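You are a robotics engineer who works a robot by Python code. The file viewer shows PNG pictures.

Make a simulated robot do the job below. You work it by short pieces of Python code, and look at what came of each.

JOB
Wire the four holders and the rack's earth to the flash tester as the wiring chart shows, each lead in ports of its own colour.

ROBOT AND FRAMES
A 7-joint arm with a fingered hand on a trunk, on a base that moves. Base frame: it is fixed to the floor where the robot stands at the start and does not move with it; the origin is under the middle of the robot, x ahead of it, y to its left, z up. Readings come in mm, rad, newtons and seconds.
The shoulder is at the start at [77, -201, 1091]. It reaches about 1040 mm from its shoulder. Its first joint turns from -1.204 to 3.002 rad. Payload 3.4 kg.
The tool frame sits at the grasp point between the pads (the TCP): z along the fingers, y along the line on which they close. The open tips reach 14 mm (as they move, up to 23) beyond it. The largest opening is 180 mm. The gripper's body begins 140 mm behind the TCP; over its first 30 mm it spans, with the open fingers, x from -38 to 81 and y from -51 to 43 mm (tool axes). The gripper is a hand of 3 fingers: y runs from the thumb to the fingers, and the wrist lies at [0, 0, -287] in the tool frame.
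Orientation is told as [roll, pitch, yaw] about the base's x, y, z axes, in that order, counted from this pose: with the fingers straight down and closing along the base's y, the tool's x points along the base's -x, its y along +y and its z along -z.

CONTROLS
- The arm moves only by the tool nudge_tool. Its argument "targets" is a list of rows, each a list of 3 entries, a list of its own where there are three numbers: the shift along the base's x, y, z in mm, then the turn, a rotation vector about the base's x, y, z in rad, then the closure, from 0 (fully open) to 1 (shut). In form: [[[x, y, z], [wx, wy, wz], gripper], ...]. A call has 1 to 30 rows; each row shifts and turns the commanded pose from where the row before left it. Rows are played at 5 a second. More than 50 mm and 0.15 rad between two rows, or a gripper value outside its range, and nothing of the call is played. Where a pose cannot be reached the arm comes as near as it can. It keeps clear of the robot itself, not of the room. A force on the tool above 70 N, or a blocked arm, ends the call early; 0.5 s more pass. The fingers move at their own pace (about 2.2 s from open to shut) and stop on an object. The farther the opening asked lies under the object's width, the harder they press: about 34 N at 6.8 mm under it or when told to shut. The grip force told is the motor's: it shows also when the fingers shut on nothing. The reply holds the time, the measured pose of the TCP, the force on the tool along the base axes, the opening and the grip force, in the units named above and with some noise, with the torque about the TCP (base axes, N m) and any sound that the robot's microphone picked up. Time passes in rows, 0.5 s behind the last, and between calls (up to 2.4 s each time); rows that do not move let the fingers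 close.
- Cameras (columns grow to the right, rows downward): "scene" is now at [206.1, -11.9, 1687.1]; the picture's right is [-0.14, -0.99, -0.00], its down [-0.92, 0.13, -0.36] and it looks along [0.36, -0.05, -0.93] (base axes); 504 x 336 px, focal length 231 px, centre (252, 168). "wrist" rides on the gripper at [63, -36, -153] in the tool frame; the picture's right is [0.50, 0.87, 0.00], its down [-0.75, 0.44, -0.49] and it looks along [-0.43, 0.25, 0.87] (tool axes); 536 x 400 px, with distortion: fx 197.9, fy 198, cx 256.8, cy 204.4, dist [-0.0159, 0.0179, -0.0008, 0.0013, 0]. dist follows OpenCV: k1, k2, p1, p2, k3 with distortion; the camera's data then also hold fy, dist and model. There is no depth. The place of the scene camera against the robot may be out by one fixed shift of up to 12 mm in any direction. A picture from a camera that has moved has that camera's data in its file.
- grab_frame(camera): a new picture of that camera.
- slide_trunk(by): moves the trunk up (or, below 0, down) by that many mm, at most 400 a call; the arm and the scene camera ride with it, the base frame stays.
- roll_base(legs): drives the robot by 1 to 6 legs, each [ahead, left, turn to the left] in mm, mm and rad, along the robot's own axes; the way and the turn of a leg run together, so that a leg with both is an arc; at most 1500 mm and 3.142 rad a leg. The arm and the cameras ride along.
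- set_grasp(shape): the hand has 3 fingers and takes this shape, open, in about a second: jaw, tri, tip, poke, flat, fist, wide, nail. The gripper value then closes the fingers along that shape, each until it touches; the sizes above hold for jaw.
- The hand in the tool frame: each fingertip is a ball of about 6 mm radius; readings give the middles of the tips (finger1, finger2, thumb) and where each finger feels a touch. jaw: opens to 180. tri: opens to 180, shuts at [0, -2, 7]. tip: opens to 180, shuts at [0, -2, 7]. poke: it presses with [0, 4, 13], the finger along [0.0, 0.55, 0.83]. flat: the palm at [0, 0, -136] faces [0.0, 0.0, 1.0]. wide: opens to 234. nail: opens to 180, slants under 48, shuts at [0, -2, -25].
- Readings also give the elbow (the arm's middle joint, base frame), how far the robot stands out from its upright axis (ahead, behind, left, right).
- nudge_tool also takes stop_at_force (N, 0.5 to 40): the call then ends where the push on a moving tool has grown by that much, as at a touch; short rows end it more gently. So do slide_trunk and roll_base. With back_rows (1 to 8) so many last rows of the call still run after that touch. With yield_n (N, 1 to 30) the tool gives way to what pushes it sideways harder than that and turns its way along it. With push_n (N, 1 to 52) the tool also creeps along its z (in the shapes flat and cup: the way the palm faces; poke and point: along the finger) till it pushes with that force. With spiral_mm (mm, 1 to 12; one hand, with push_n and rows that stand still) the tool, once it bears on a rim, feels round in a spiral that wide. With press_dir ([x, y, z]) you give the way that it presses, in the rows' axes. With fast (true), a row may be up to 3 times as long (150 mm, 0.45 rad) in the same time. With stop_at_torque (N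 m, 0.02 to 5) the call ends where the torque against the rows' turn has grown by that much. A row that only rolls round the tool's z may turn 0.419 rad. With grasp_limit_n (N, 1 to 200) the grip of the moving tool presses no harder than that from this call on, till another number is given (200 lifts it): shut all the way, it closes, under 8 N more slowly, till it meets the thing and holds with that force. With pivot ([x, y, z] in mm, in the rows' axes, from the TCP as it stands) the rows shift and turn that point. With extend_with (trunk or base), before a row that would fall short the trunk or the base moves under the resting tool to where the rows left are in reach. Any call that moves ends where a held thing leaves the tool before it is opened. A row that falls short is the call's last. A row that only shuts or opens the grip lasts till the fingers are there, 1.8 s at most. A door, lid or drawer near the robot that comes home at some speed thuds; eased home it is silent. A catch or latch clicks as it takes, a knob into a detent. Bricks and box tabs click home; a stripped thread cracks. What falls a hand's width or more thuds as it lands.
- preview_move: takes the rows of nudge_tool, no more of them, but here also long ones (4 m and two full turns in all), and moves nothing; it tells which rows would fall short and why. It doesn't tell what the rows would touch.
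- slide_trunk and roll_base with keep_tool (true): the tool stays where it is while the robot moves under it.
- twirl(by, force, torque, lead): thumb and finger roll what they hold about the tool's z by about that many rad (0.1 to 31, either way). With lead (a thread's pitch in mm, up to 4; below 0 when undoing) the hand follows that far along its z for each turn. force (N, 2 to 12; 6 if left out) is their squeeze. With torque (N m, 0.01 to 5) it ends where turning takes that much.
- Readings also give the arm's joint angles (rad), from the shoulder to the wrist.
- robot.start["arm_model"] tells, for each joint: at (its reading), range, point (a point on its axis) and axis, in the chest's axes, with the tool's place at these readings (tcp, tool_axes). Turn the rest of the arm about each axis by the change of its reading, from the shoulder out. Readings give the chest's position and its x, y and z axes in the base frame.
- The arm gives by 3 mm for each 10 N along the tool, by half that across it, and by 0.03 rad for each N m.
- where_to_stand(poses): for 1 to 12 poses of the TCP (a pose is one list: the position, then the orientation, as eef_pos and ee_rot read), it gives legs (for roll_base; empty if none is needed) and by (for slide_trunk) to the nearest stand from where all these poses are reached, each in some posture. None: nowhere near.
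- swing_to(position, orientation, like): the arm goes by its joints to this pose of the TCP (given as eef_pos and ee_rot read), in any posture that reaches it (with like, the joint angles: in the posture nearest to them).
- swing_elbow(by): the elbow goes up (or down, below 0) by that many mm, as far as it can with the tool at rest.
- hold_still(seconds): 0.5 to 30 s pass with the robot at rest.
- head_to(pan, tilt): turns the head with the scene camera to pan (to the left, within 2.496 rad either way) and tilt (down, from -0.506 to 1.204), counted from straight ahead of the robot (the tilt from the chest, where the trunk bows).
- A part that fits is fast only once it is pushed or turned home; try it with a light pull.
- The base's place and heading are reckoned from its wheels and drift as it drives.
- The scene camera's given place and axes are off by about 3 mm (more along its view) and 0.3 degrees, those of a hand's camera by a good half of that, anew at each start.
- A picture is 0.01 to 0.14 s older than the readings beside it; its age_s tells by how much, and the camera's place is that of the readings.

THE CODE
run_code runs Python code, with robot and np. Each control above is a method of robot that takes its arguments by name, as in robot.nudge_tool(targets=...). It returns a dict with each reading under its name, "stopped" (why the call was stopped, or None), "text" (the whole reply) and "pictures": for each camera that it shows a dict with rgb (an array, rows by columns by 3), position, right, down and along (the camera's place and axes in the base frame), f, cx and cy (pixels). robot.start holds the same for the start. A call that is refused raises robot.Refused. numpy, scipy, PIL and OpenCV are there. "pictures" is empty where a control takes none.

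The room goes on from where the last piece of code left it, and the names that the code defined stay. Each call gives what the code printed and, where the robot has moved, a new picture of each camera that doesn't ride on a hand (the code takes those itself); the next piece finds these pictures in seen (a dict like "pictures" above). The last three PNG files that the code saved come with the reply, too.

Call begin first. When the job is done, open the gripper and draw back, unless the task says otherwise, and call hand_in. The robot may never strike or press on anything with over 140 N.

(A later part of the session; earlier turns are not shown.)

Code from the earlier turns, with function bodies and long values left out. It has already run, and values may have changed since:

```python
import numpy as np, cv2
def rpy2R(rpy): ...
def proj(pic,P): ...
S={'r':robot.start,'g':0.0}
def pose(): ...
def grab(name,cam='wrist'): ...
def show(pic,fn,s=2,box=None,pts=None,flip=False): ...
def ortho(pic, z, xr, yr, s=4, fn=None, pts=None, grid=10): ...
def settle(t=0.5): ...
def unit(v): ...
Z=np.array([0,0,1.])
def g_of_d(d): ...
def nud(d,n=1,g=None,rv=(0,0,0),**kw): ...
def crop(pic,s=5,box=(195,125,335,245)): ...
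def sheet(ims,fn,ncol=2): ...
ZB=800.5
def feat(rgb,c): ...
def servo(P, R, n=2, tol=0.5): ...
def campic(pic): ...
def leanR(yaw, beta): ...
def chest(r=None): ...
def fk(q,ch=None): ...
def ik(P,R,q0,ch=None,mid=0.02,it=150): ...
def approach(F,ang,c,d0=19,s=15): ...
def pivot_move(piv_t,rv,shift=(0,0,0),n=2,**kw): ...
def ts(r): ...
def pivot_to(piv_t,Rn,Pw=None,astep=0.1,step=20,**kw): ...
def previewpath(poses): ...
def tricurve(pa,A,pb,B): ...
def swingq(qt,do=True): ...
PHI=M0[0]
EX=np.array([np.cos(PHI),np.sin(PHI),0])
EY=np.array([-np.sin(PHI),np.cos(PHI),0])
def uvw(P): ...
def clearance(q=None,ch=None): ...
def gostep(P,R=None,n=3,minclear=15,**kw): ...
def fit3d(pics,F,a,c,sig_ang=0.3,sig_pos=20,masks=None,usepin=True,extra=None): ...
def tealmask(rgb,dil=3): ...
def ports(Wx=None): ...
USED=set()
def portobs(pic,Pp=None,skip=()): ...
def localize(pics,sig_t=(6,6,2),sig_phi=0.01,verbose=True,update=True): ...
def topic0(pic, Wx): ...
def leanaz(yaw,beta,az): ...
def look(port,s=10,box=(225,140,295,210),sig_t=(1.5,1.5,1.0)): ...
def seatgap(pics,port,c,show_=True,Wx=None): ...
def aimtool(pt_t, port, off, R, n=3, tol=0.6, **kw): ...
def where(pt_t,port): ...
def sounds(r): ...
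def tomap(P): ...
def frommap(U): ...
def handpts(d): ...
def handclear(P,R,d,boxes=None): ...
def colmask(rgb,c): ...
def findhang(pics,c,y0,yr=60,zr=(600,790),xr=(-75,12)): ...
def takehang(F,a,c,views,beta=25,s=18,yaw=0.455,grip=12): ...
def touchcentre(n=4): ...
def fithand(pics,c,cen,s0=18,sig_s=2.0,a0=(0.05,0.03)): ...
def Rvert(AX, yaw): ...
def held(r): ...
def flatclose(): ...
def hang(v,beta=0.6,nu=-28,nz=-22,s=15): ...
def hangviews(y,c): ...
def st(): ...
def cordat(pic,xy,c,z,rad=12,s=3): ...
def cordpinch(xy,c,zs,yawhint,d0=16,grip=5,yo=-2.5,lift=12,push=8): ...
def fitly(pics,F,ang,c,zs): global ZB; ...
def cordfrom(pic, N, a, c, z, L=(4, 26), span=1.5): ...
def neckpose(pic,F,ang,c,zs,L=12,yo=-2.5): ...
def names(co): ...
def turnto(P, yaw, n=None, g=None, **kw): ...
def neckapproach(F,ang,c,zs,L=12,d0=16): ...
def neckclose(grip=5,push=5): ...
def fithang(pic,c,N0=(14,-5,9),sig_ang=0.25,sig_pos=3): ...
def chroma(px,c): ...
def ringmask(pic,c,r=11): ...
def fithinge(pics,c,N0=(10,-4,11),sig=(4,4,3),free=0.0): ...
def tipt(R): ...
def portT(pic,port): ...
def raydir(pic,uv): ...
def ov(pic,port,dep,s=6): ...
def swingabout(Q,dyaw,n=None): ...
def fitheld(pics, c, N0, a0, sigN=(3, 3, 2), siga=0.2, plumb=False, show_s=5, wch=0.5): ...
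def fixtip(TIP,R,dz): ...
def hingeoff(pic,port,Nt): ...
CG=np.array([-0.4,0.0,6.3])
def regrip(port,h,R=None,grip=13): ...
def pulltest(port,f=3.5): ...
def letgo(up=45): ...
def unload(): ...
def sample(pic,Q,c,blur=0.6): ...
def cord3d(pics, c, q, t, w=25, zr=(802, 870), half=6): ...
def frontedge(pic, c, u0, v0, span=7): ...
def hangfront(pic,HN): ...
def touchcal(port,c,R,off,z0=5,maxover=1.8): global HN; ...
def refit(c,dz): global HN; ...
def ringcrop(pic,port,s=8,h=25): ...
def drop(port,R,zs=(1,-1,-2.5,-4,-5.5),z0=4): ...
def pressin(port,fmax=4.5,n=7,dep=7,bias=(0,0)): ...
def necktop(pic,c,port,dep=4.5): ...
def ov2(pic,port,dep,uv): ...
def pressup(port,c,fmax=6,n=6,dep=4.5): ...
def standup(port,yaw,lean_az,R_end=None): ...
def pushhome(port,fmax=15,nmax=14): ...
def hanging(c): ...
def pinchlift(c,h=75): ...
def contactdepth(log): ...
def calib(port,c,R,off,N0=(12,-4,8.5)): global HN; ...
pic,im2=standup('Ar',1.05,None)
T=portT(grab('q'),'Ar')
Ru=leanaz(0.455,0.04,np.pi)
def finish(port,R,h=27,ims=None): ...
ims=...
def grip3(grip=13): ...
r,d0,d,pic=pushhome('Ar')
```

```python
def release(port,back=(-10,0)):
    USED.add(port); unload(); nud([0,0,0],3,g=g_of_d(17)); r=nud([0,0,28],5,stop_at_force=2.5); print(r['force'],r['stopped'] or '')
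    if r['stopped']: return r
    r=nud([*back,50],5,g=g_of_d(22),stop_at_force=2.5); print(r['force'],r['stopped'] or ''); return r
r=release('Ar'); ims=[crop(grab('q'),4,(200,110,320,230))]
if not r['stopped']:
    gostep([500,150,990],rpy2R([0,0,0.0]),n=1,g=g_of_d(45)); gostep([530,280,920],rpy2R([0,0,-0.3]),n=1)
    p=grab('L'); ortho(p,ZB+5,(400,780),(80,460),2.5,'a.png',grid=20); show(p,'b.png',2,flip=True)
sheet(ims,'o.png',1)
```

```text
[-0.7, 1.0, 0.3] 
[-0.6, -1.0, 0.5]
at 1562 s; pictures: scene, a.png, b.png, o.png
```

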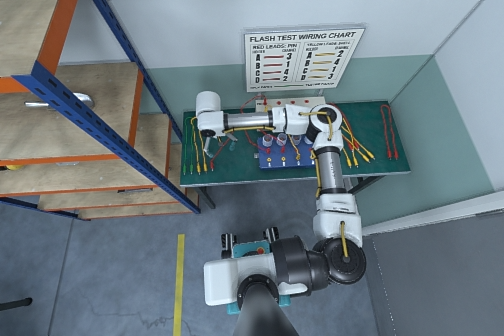

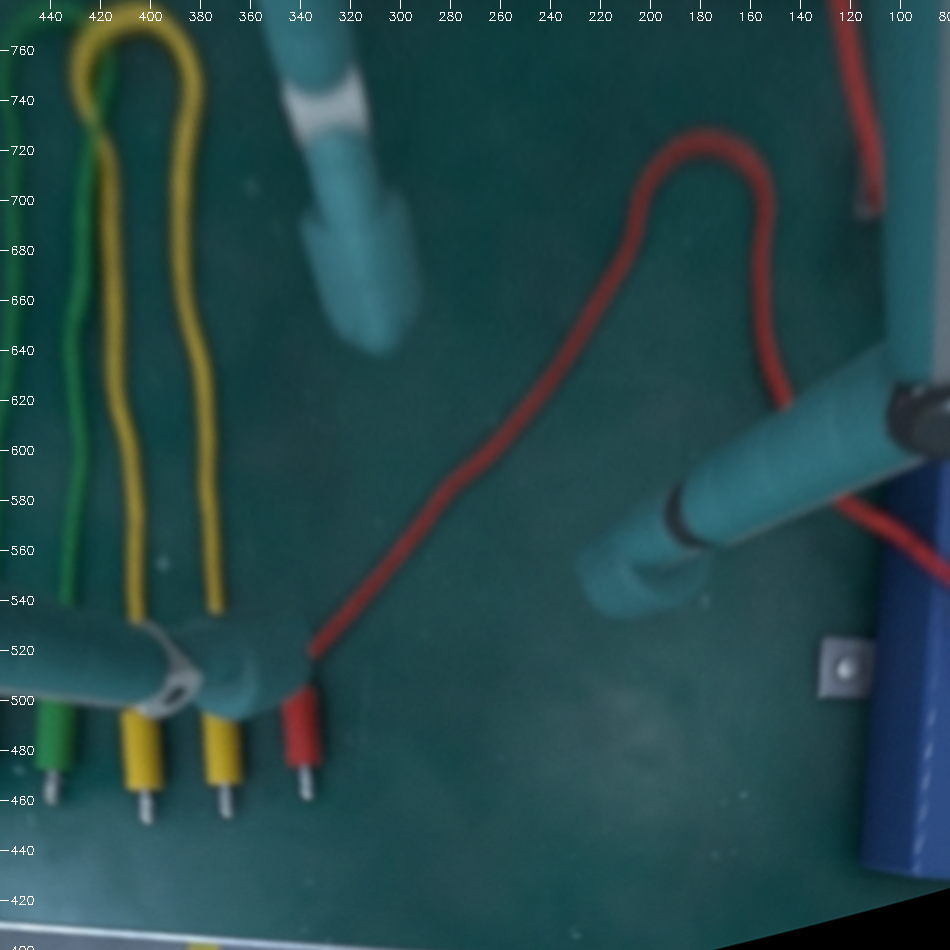

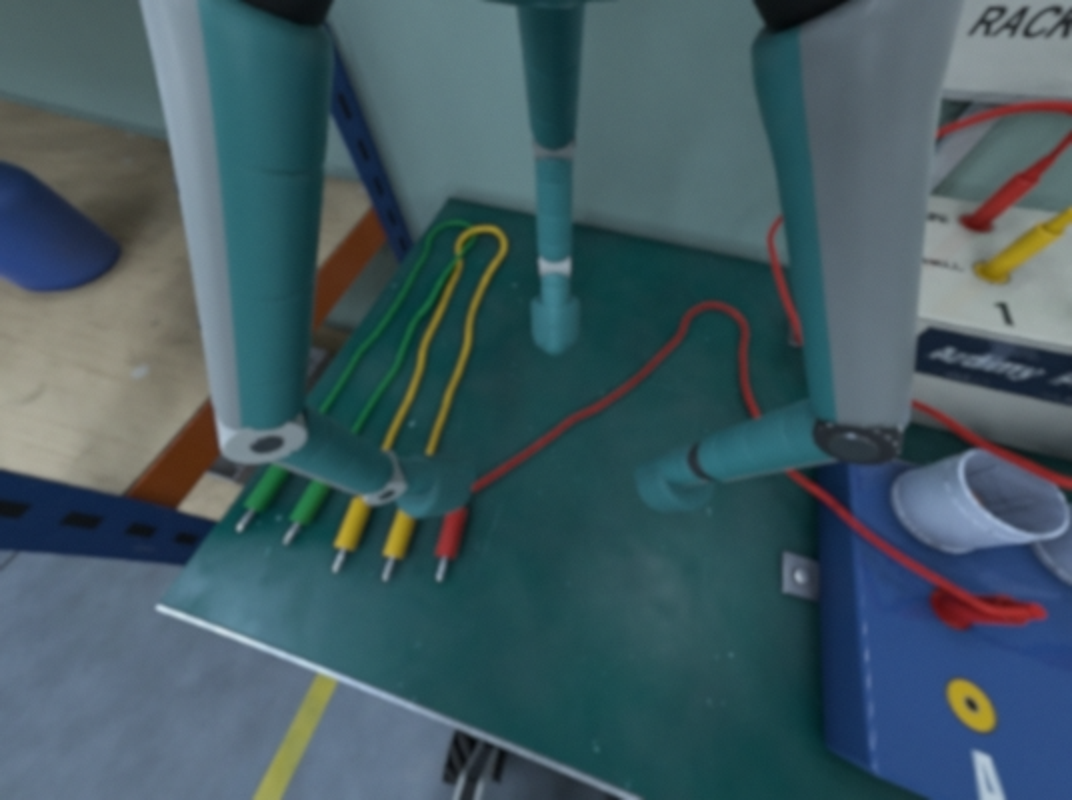

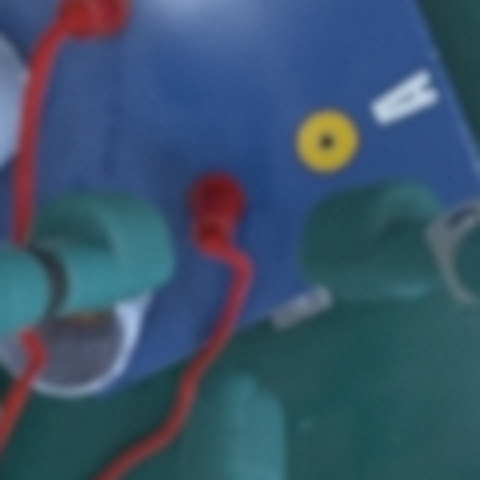

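```python
T=ports()['3r']
for yaw in (-1.57,-1.1,-0.52,0.0,0.455,0.9):
    pd=yaw-2.62
    for b,az in ((0.4,pd),(0.55,pd),(0.45,(pd+(np.pi+PHI if pd>0 else -np.pi+PHI))/2),(0.45,np.pi+PHI),(0.6,np.pi+PHI)):
        R=leanaz(yaw,b,az); P1=T+Z*56-R@np.array([12,-5,8.5]); P2=T+Z*46-R@np.array([5,-1,-2]); 
        print(yaw,round(pd,2),b,round(az,2),handclear(P1,R,7,['chart','wall']),handclear(P2,R,7,['chart','wall']),handclear(P2,R,17,['chart','wall']))
r,ims=neckapproach([474,338],np.pi+0.05,'r',ZB,L=14.5); sheet(ims,'o.png',2)
```

```text
-1.57 -4.19 0.4 -4.19 (3.3, 'chart') (5.2, 'chart') (2.6, 'chart')
-1.57 -4.19 0.55 -4.19 (11.8, 'chart') (12.6, 'chart') (8.6, 'chart')
-1.57 -4.19 0.45 -3.7 (14.1, 'chart') (13.9, 'chart') (9.1, 'chart')
-1.57 -4.19 0.45 3.07 (14.4, 'chart') (13.8, 'chart') (8.8, 'chart')
-1.57 -4.19 0.6 3.07 (17.7, 'chart') (15.6, 'chart') (10.9, 'chart')
-1.1 -3.72 0.4 -3.72 (-7.4, 'chart') (-4.5, 'chart') (-8.5, 'chart')
-1.1 -3.72 0.55 -3.72 (5.8, 'chart') (7.0, 'chart') (2.1, 'chart')
-1.1 -3.72 0.45 -3.46 (0.6, 'chart') (2.4, 'chart') (-1.5, 'chart')
-1.1 -3.72 0.45 3.07 (1.2, 'chart') (2.9, 'chart') (-1.0, 'chart')
-1.1 -3.72 0.6 3.07 (11.2, 'chart') (11.1, 'chart') (3.9, 'chart')
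-0.52 -3.14 0.4 -3.14 (-11.0, 'chart') (-8.9, 'chart') (-11.0, 'chart')
-0.52 -3.14 0.55 -3.14 (2.8, 'chart') (4.2, 'chart') (-1.9, 'chart')
-0.52 -3.14 0.45 -3.17 (-7.2, 'chart') (-4.5, 'chart') (-9.0, 'chart')
-0.52 -3.14 0.45 3.07 (-7.2, 'chart') (-4.5, 'chart') (-9.0, 'chart')
-0.52 -3.14 0.6 3.07 (7.7, 'chart') (8.4, 'chart') (0.2, 'chart')
0.0 -2.62 0.4 -2.62 (-7.6, 'chart') (-4.8, 'chart') (-8.6, 'chart')
0.0 -2.62 0.55 -2.62 (5.0, 'chart') (6.2, 'chart') (1.4, 'chart')
0.0 -2.62 0.45 -2.91 (1.5, 'chart') (3.1, 'chart') (-0.6, 'chart')
0.0 -2.62 0.45 3.07 (2.5, 'chart') (4.0, 'chart') (0.1, 'chart')
0.0 -2.62 0.6 3.07 (10.6, 'chart') (10.2, 'chart') (3.4, 'chart')
0.455 -2.17 0.4 -2.17 (-0.8, 'chart') (0.8, 'chart') (-1.8, 'chart')
0.455 -2.17 0.55 -2.17 (3.9, 'chart') (4.6, 'chart') (1.9, 'chart')
0.455 -2.17 0.45 -2.69 (11.8, 'chart') (11.3, 'chart') (6.2, 'chart')
0.455 -2.17 0.45 3.07 (13.2, 'chart') (12.3, 'chart') (7.8, 'chart')
0.455 -2.17 0.6 3.07 (16.3, 'chart') (14.2, 'chart') (10.0, 'chart')
0.9 -1.72 0.4 -1.72 (-13.2, 'chart') (-13.2, 'chart') (-13.2, 'chart')
0.9 -1.72 0.55 -1.72 (-12.6, 'chart') (-12.5, 'chart') (-13.2, 'chart')
0.9 -1.72 0.45 -2.46 (-1.6, 'chart') (-4.7, 'chart') (-8.7, 'chart')
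0.9 -1.72 0.45 3.07 (10.7, 'chart') (6.7, 'chart') (2.8, 'chart')
0.9 -1.72 0.6 3.07 (18.0, 'chart') (12.6, 'chart') (5.8, 'chart')
plug [473.128 338.095 807.   ] 3.2 e 0.42 neck [513.054 340.52  807.   ] yaw -0.74
plug [475.592 337.995 807.   ] 3.22 e 0.35 neck [515.469 341.135 807.   ] yaw -0.8
err [-0.319 -0.301  6.507]
eef_pos [526.9, 332.1, 814.7] | ee_rot [0.004, -0.003, -0.805] | force [0.5, -0.3, 1.2] | torque [0.01, -0.02, 0.0] | width 19.3 | grip_force 0.0 | fingertips [[14.4, 8.4, 7.8], [-14.5, 7.6, 8.4], [0.0, -15.9, 6.6]] | touch None | stopped stopped in row 9: the force on the tool changed by as much as was asked; the commanded pose now lies on the row's line, as far along as the tool got
err [ 0.126  0.438 -0.352]
at 1569 s; pictures: scene, o.png
```

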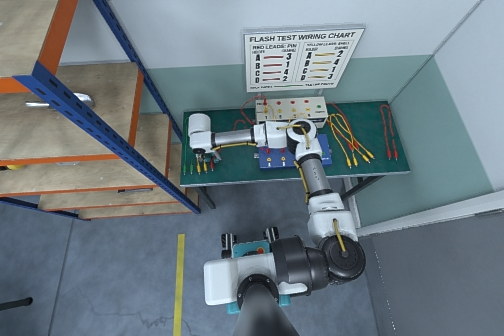

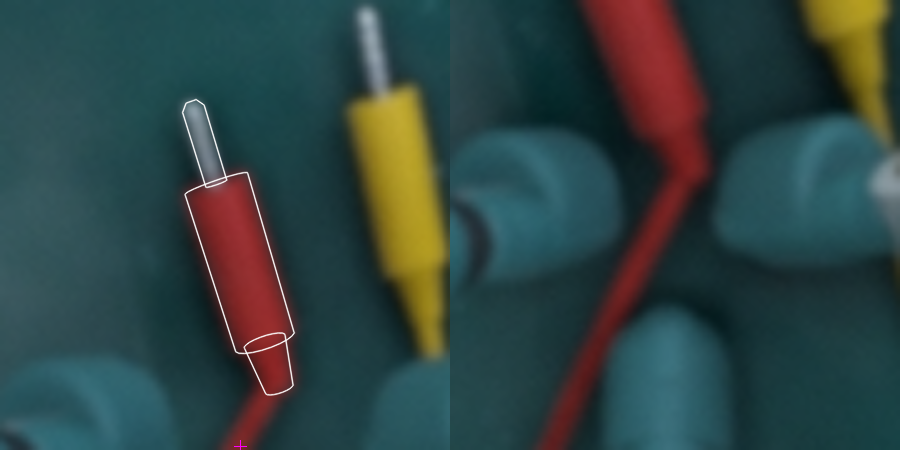

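```python
r,ims,ok=pinchlift('r'); sheet(ims,'o.png',3)
def big(pic,s=1.5): return cv2.resize(pic['rgb'][::-1,::-1].copy(),None,fx=s,fy=s,interpolation=cv2.INTER_CUBIC)
def scn(fn='b.png',ctr=(600,-50,850),w=95,h=70,s=5):
    sc_=grab('sc','scene'); u,v=proj(sc_,np.array(ctr,float))[0].astype(int); show(sc_,fn,s,box=(u-w,v-h,u+w,v+h))
if ok:
    gostep([540,250,1020],rpy2R([0,0,-1.2]),n=1,step=15); gostep([530,80,1240],leanaz(-1.64,0.2,2.25),n=2,step=20); st()
    gostep([600,-70,1180],leanaz(-1.64,0.47,2.25),n=2,step=15,stop_at_force=2.5); gostep([700,-90,1040],leanaz(-1.64,0.47,2.25),n=2,step=15,stop_at_force=2.5); st(); settle(1)
    show(grab('q'),'a.png',2,flip=True); scn()
```

```text
F [-1.0, -1.1, 6.0] w 19.8 gf 0.0 tips [[14, 8, 7], [-14, 8, 7], [0, -16, 7]] touch [[14.8, 7.0, 14.9], [-14.2, 8.7, 14.9], [0.9, -17.8, 15.0]] 
F [-0.8, -1.0, 8.1] w 0.2 gf 4.5 tips [[4, 3, 9], [-5, 2, 10], [0, -10, 9]] touch [None, [-4.2, 3.4, 15.4], [1.3, -11.9, 16.6]] 
F [-0.8, 0.4, -0.1] w 0.2 gf 5.6 tips [[3, 2, 8], [-3, 3, 9], [0, -9, 8]] touch None 
F [-1.0, -0.5, 0.2] w 0.2 gf 5.2 tips [[3, 2, 8], [-3, 3, 9], [0, -10, 8]] touch None 
near 201 far 0
tcp [532.6, 80.6, 1240.3] [0.133, -0.143, -1.653] elbow [293.0, -170.4, 1447.7] q [2.293, 0.532, -1.674, 1.761, 2.018, -1.805, 1.276] chest [4.7, 195.8, 1232.7] base [-13.5, 198.6, -0.002] out [577.0, 280.0, 270.0, 443.0] clr (239, 'wall', 4) F [0.1, 0.3, -0.7]
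tcp [700.4, -92.6, 1039.2] [0.325, -0.341, -1.693] elbow [327.2, -212.9, 1333.6] q [1.976, 0.651, -1.983, 1.658, 1.388, -1.503, 1.047] chest [6.2, 194.1, 1231.1] base [-13.5, 198.6, -0.002] out [737.0, 280.0, 270.0, 499.0] clr (60, 'chart', 4) F [0.3, 0.3, -0.9]
at 1600 s; pictures: scene, o.png, a.png, b.png
```

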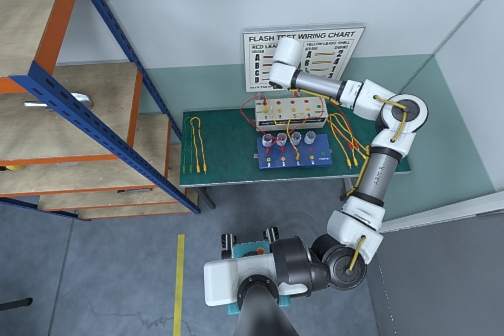

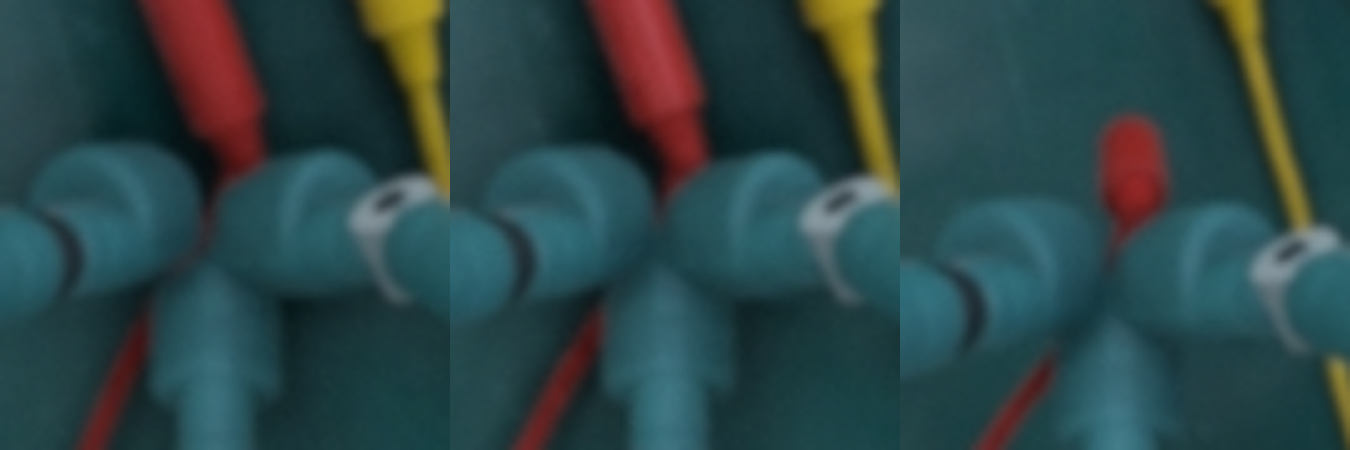

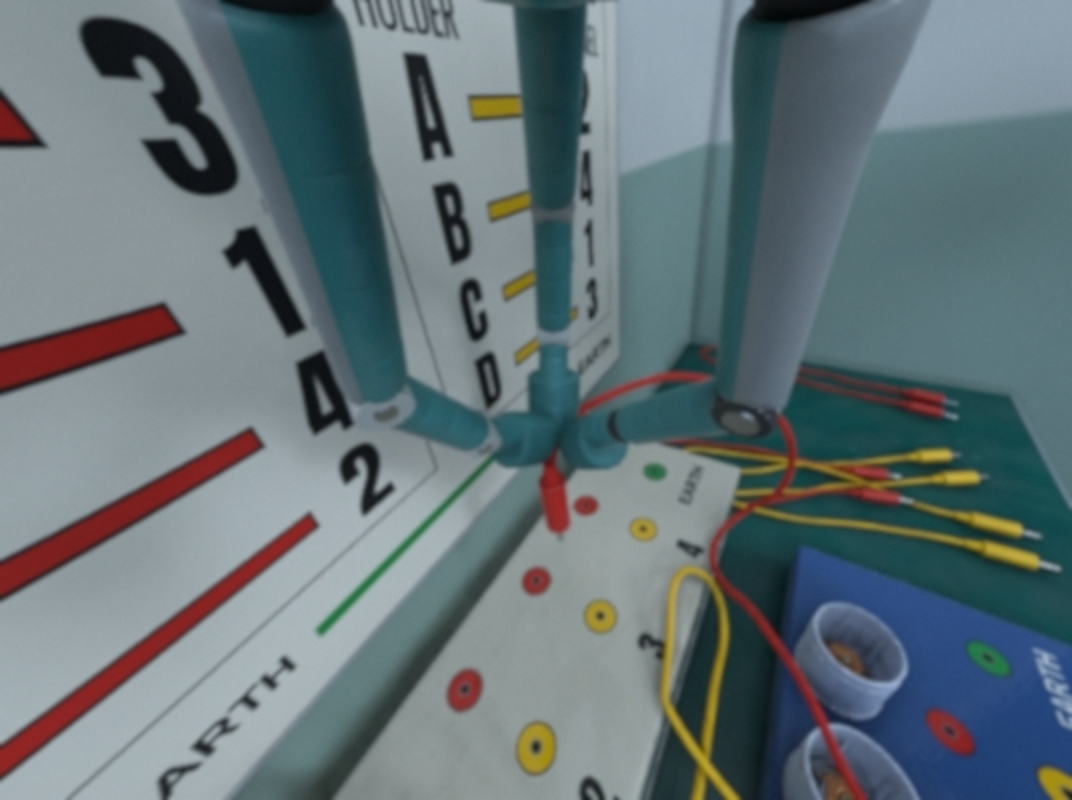

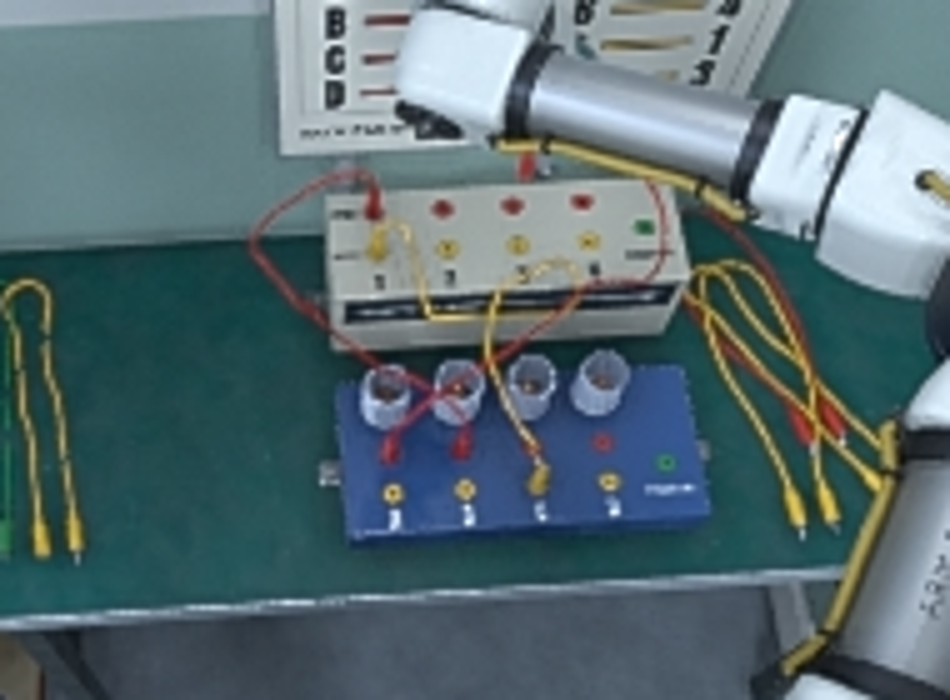

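```python
Rl=leanaz(-1.64,0.47,2.25); localize([grab('q')])
T=ports()['3r']; off=-EY*20-EX*14
HN=np.array([13,-4,8.5]); gostep(T+off+Z*(54+22)-Rl@HN,Rl,n=1,step=10,stop_at_force=3); st(); print(handclear(*pose(),7))
ims=calib('3r','r',Rl,off,N0=(13,-4,8.5))
r,d,pic,im2=drop('3r',Rl); sheet(ims,'a.png',3); sheet(im2,'o.png',3); st()
```

```text
ports [['2r', '3y', '3r', 'Dr', '4y', '4r', 'Rg', 'Tg']] shift [-0.238  0.639  0.467  0.001] rms px 0.08
tcp [716.0, -117.0, 991.4] [0.331, -0.339, -1.698] elbow [331.3, -220.5, 1309.6] q [1.89, 0.668, -2.016, 1.609, 1.312, -1.414, 1.033] chest [5.6, 194.2, 1235.3] base [-13.5, 198.6, -0.002] out [751.0, 280.0, 270.0, 506.0] clr (44, 'chart', 4) F [-0.3, 0.6, -0.1]
(24.7, 'chart')
hinge [14.8 -6.4  8.5] 0.54
model 255.8 133.0 seen [255.8 133.4]
[ 2.28  0.14 -0.    0.4 ]
[ 0.94 -0.11 -0.1   0.9 ]
[-1.04  0.35  0.4  -0.2 ]
[-1.48  0.17  0.6   0.4 ]
[-3.35  0.83  1.5   0.4 ]
contact at -0.57
hinge [14.8 -6.4  8.2] -> [14.3 -6.5  8.2] 0.5
[0.22 0.04 4.15]
[-0.24 -0.61  1.04] [0.2, -0.1, -1.0]
[-0.25 -0.5   0.11] [0.1, 1.1, -0.9]
[-0.45  0.42 -3.  ] [-0.6, -0.1, 0.5]
[ 0.1   0.5  -3.97] [-0.1, 0.0, 0.6]
[ 0.25 -0.27 -5.51] [1.2, 0.1, 1.2]
tcp [729.8, -101.4, 962.4] [0.332, -0.341, -1.695] elbow [348.3, -198.8, 1295.8] q [1.813, 0.609, -2.005, 1.532, 1.281, -1.381, 1.044] chest [3.9, 193.7, 1241.4] base [-13.5, 198.6, -0.002] out [767.0, 280.0, 270.0, 487.0] clr (30, 'chart', 4) F [1.2, 0.1, 1.2]
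at 1625 s; pictures: scene, a.png, o.png
```

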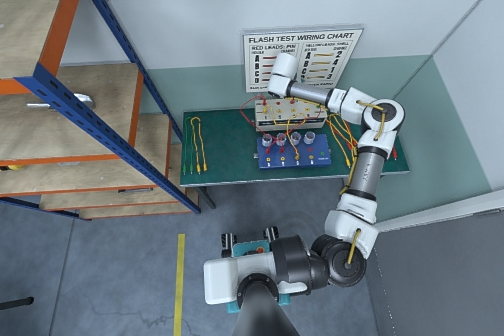

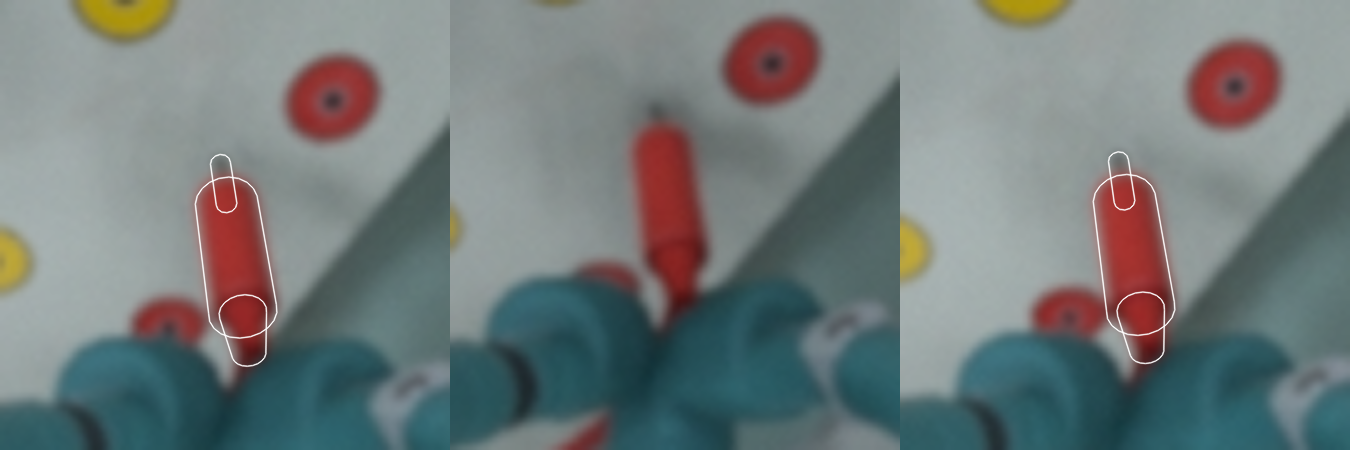

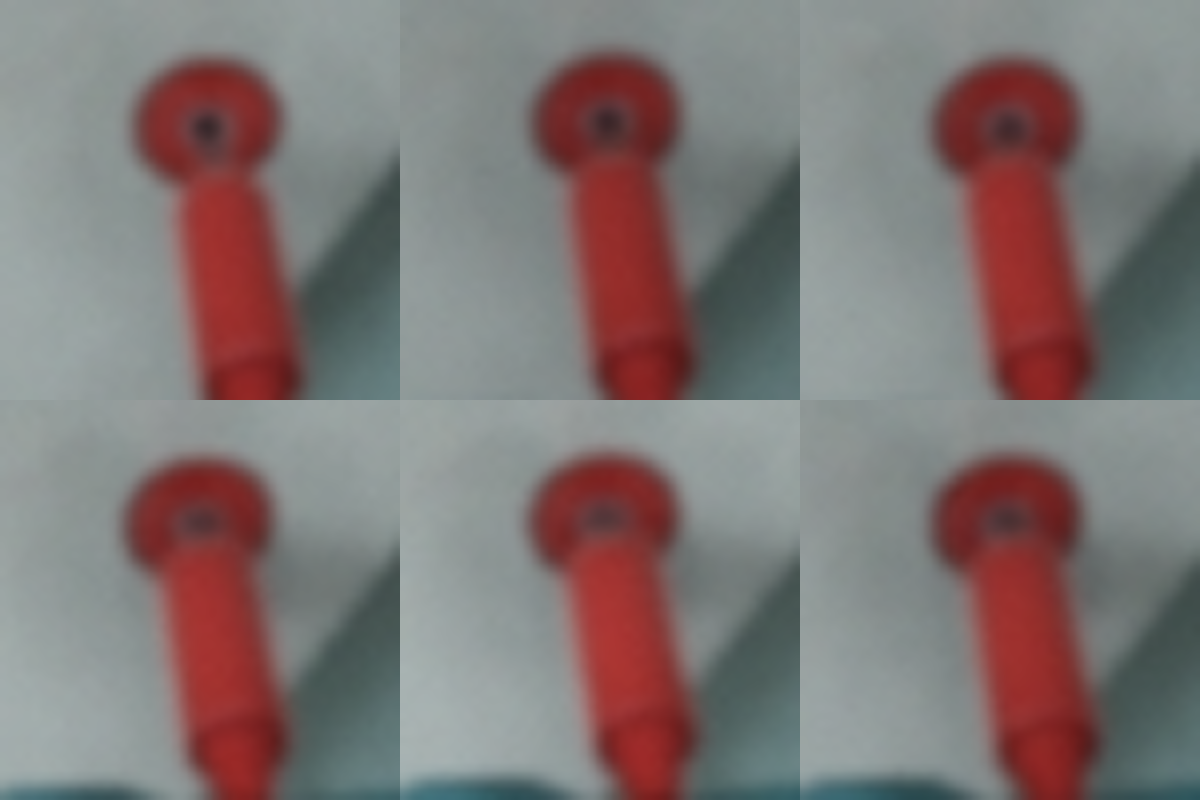

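```python
r,d,pic,ims=pressin('3r',n=3,dep=4,fmax=3)
r,pic,im2=pressup('3r','r',n=5,dep=4.5,fmax=4); sheet(ims+im2,'o.png',4); print(handclear(*pose(),7))
```

```text
[-0.2 -0.6 -8. ] [0.4, -1.1, 0.4] None
[  0.4   0.7 -10.7] [0.6, 0.2, 1.4] None
[ -0.4  -0.6 -13. ] [0.0, 0.6, 1.1] None
0 off [-1.1  0.4] h 55.1 [0.0, 0.6, 1.1] None
1 off [ 0.1 -0.2] h 52.3 [0.4, -0.8, 0.8] None
2 off [-0.3 -0.4] h 49.7 [-0.5, -0.3, 3.0] None
3 off [ 0.6 -0.3] h 48.5 [0.0, 0.0, 1.7] None
4 off [-0.5 -0.7] h 46.7 [0.2, -0.2, 3.4] None
5 off [0.2 0. ] h 45.2 [-0.5, -1.1, 5.2] None
(11.0, 'chart')
at 1637 s; pictures: scene, o.png
```

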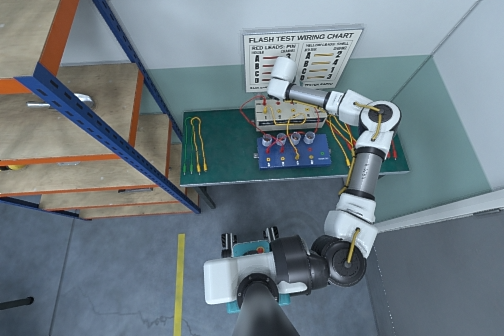

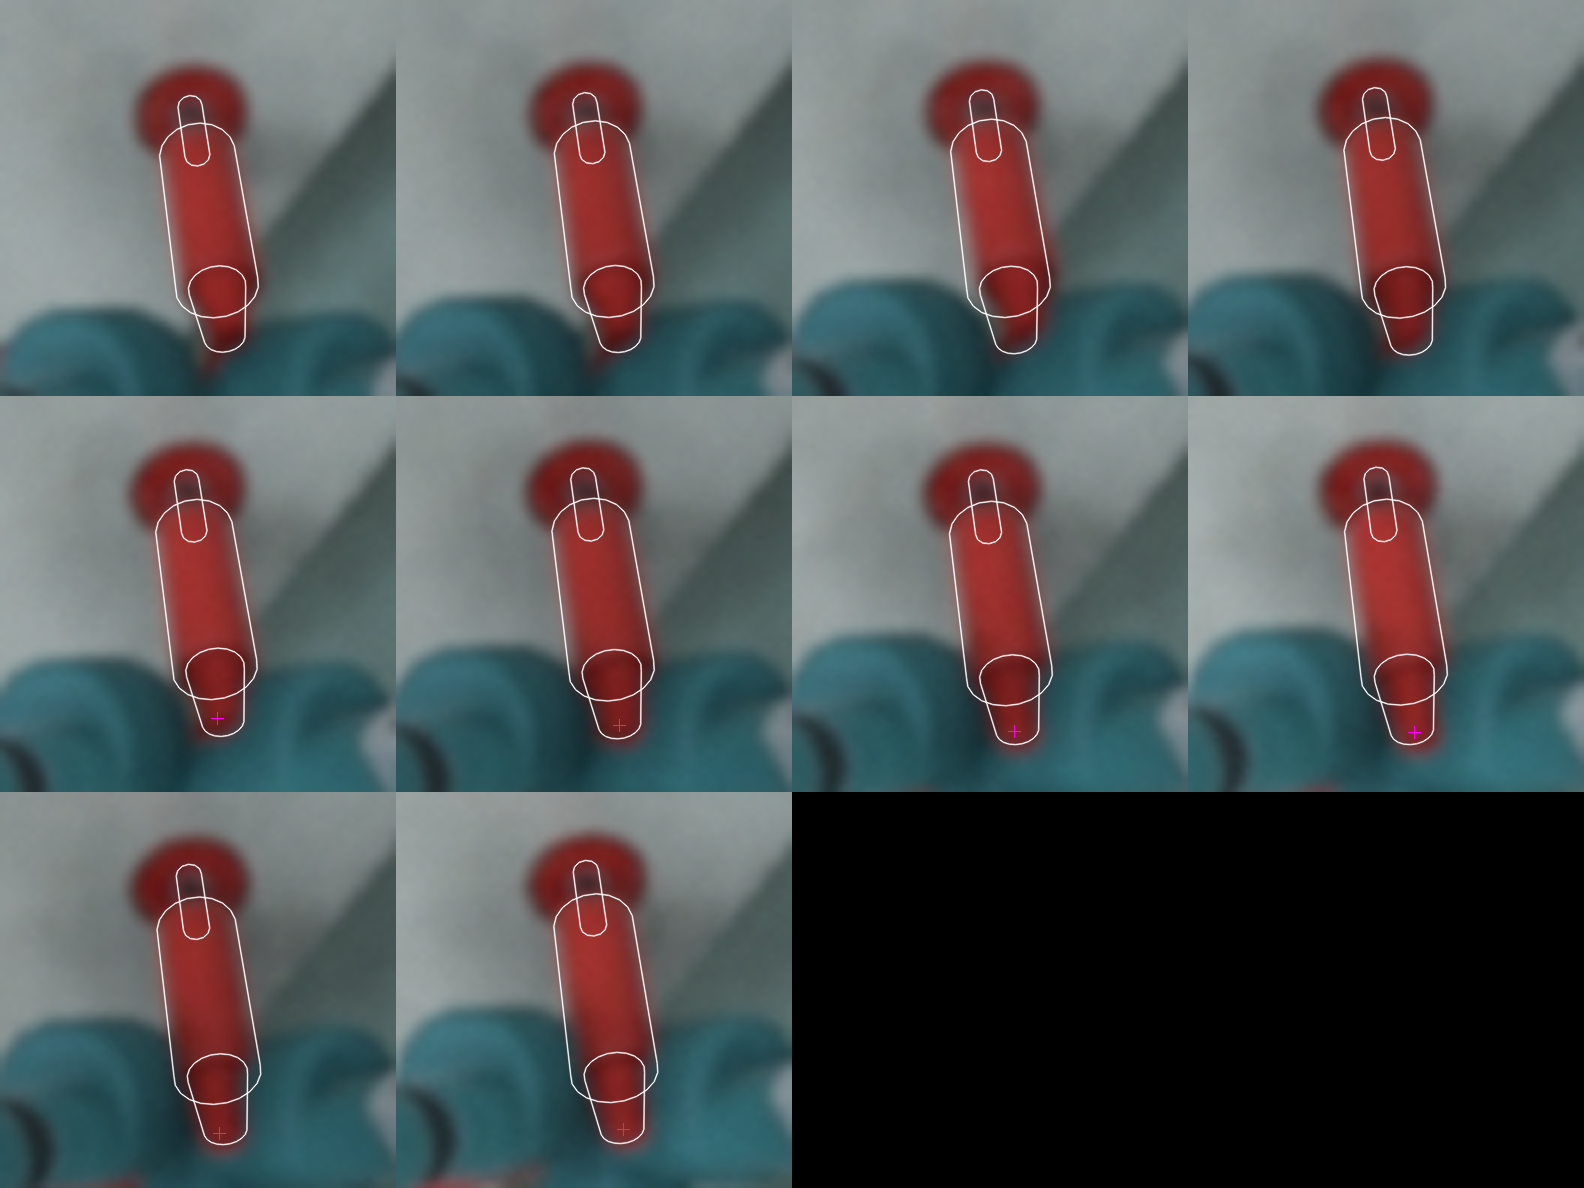

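```python
r,pic,ims=pressup('3r','r',n=4,dep=6,fmax=6.5)
T=portT(pic,'3r')
for b in (0.16,0.2,0.24):
    Ru=leanaz(-1.64,b,np.pi+PHI); print(b,[handclear(T+Z*h-Ru@CG,Ru,d_,['chart']) for h,d_ in ((46,18),(27,17),(18,13))])
def standup(port,Ru,d=23):
    r=S['r']; r=nud([0,0,max(0,r['force'][2])*0.6],3); r=nud([0,0,0],3,g=g_of_d(15))
    if d>17: r=nud([0,0,0],2,g=g_of_d(d))
    r=settle(0.5); pic=grab('q'); im=ov(pic,port,7); T=portT(pic,port)
    r=pivot_to(CG,Ru,T+Z*46,astep=0.06,step=3,stop_at_force=3); print(r['force'],r['stopped']); pic=grab('q'); return pic,[im,ov(pic,port,7)]
Ru=leanaz(-1.64,0.22,np.pi+PHI)
pic,im2=standup('3r',Ru,d=18); sheet(ims+im2,'o.png',4); show(pic,'a.png',2,flip=True); st()
```

```text
0 off [ 1.2 -1.5] h 45.2 [-0.5, -1.1, 5.2] None
1 off [-2.1  1.9] h 42.4 [-0.5, -0.3, 4.5] None
2 off [-0.8  0.8] h 41.8 [-0.3, -0.1, 4.0] [None, None, [2.1, -5.4, 6.0]]
3 off [-0.4  0.4] h 40.8 [0.0, -0.5, 5.2] [None, None, [3.2, -5.1, 5.9]]
4 off [-0.5 -0.2] h 39.6 [-0.6, 0.7, 8.0] [None, None, [2.7, -4.8, 6.2]]
0.16 [(2.2, 'chart'), (2.4, 'chart'), (3.4, 'chart')]
0.2 [(5.4, 'chart'), (5.6, 'chart'), (6.6, 'chart')]
0.24 [(8.6, 'chart'), (8.9, 'chart'), (9.8, 'chart')]
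[-0.3, 0.1, -0.1] None
tcp [729.7, -88.2, 954.0] [0.225, 0.002, -1.639] elbow [327.6, -231.9, 1281.4] q [1.801, 0.712, -1.871, 1.443, 1.567, -1.253, 0.801] chest [6.5, 194.1, 1230.7] base [-13.5, 198.6, -0.002] out [773.0, 280.0, 270.0, 516.0] clr (18, 'chart', 4) F [-0.3, 0.1, -0.1]
at 1648 s; pictures: scene, o.png, a.png
```

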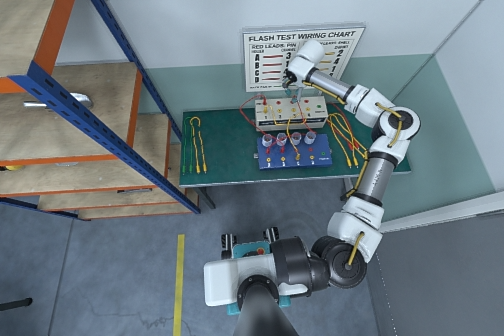

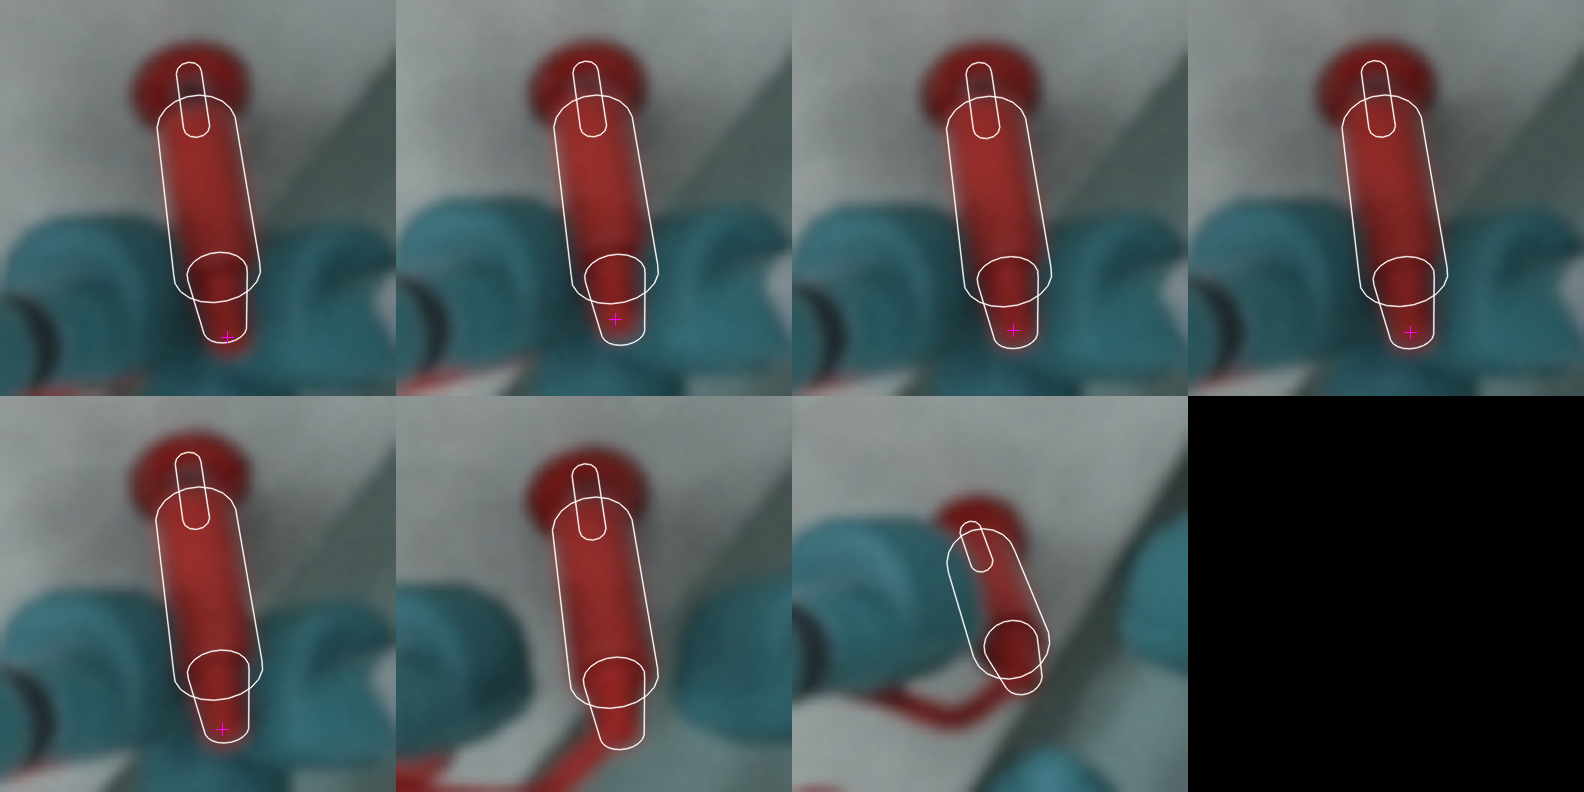

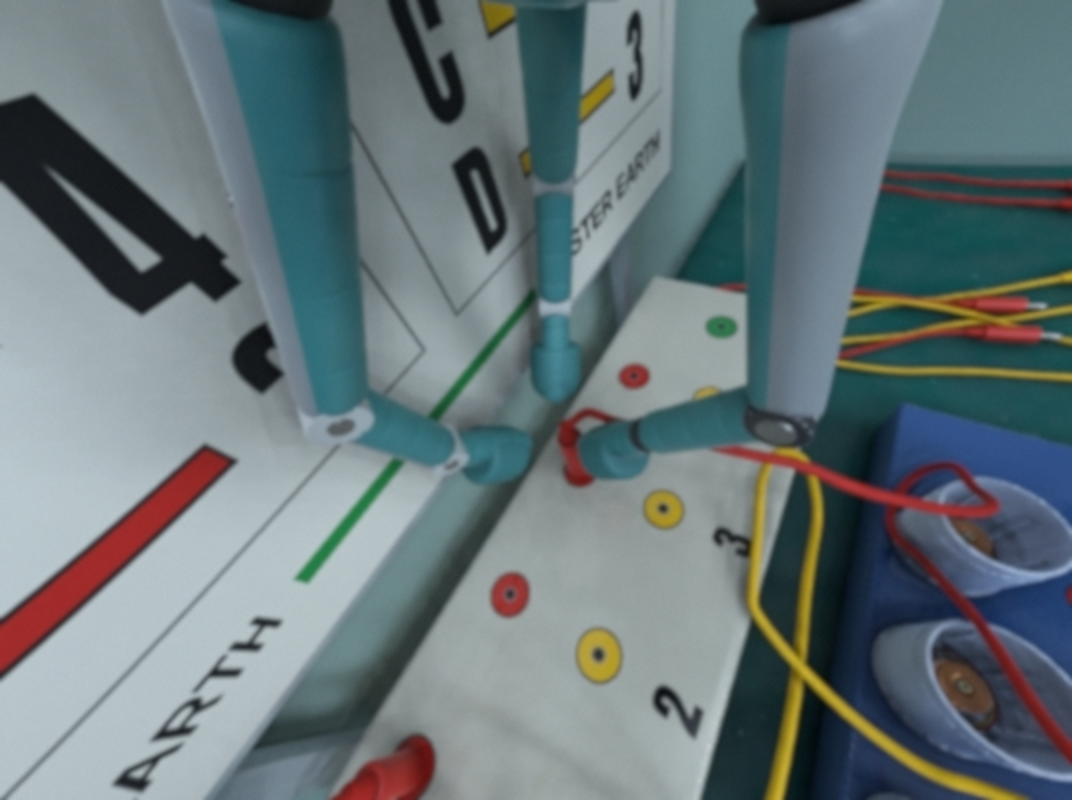

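```python
ok,ims=finish('3r',Ru,h=27); print(ok); sheet(ims,'o.png',3); st()
```

```text
[-0.2 -0.3 -0. ] [0.2, 0.5, 0.3]
F [-0.5, 0.2, 0.1] w 7.1 gf 9.0 tips [[9, 6, 7], [-9, 5, 8], [1, -10, 6]] touch [[5.1, 3.3, 7.2], [-7.0, 4.1, 6.9], [0.1, -5.2, 8.0]] 
start [-0.2  0.2 27. ] [-1.4, 0.9, 1.1]
0 [-0.4  1.2 26.8] [-1.4, -0.5, 1.3] 7.2 
1 [-1.1  1.2 25.8] [-0.4, -1.1, 4.7] 7.4 
2 [-1.5  1.2 25.1] [1.6, -1.3, 7.0] 7.4 
3 [-0.1  0.6 24.3] [-2.2, -0.2, 7.7] 7.7 
4 [-0.8  0.3 22.9] [-0.3, 0.0, 11.7] 7.6 
5 [-0.9  0.4 19. ] [-1.1, -0.4, 10.4] 7.7 ['heard: snap']
6 [-1.5  0.6 18.6] [-0.9, -0.6, 15.0] 7.8 
7 [-1.7  0.7 18.1] [-1.3, -1.9, 16.7] 7.9 
True
tcp [724.9, -89.0, 925.2] [0.235, 0.004, -1.639] elbow [328.3, -236.6, 1260.1] q [1.747, 0.728, -1.873, 1.464, 1.517, -1.204, 0.824] chest [3.3, 196.2, 1231.0] base [-13.5, 198.6, -0.002] out [764.0, 280.0, 270.0, 520.0] clr (25, 'chart', 4) F [-1.3, -1.9, 16.7]
at 1668 s; pictures: scene, o.png
```

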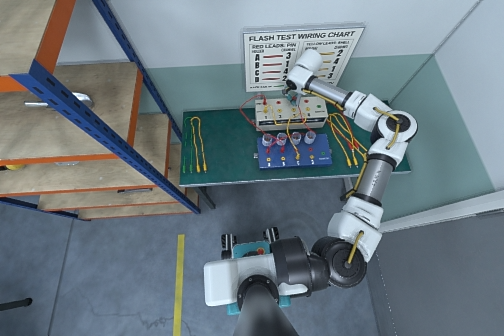

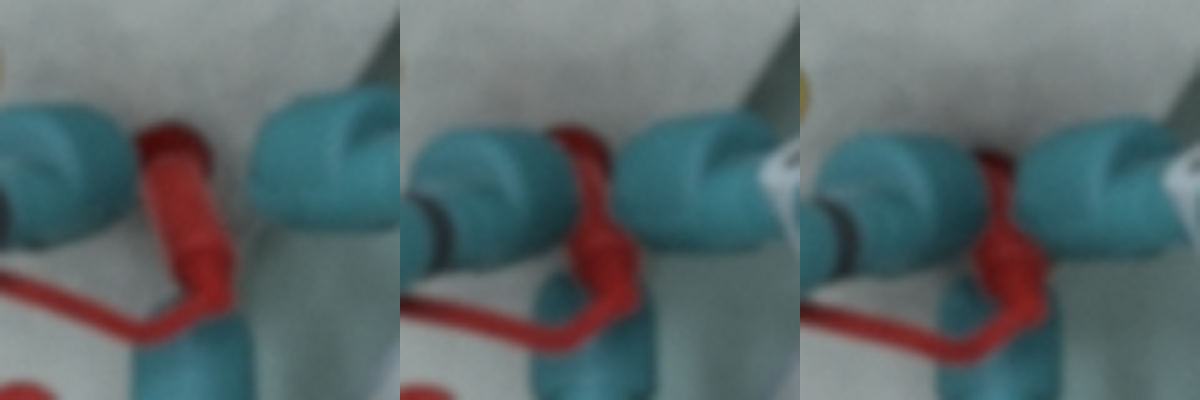

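```python
def release(port,back=(-10,0),d2=22):
    USED.add(port); unload(); nud([0,0,0],3,g=g_of_d(17)); r=nud([0,0,28],5,stop_at_force=2.5); print(r['force'],r['stopped'] or '')
    if r['stopped']: return r
    r=nud([back[0]*.4,back[1]*.4,25],4,stop_at_force=2.5); print(r['force'],r['stopped'] or '')
    if r['stopped']: return r
    r=nud([*back,30],4,g=g_of_d(d2),stop_at_force=2.5); print(r['force'],r['stopped'] or ''); return r
r=release('3r',back=(-15,0),d2=18); sheet([crop(grab('q'),4,(200,110,320,230))],'o.png',1)
if not r['stopped']:
    gostep([640,-70,1080],leanaz(-1.2,0.25,np.pi),n=1,g=g_of_d(30)); gostep([560,-50,1090],leanaz(-0.52,0.1,np.pi),n=1,g=g_of_d(85)); pa=grab('pa'); show(pa,'a.png',2,flip=True)
    gostep([500,280,1080],leanaz(-0.2,0.0,np.pi),n=2,g=g_of_d(40)); scn()
```

```text
[-0.5, 0.0, 0.0] 
[0.4, 0.3, -0.6] 
[0.0, 0.5, -0.1]
at 1684 s; pictures: scene, o.png, a.png, b.png
```

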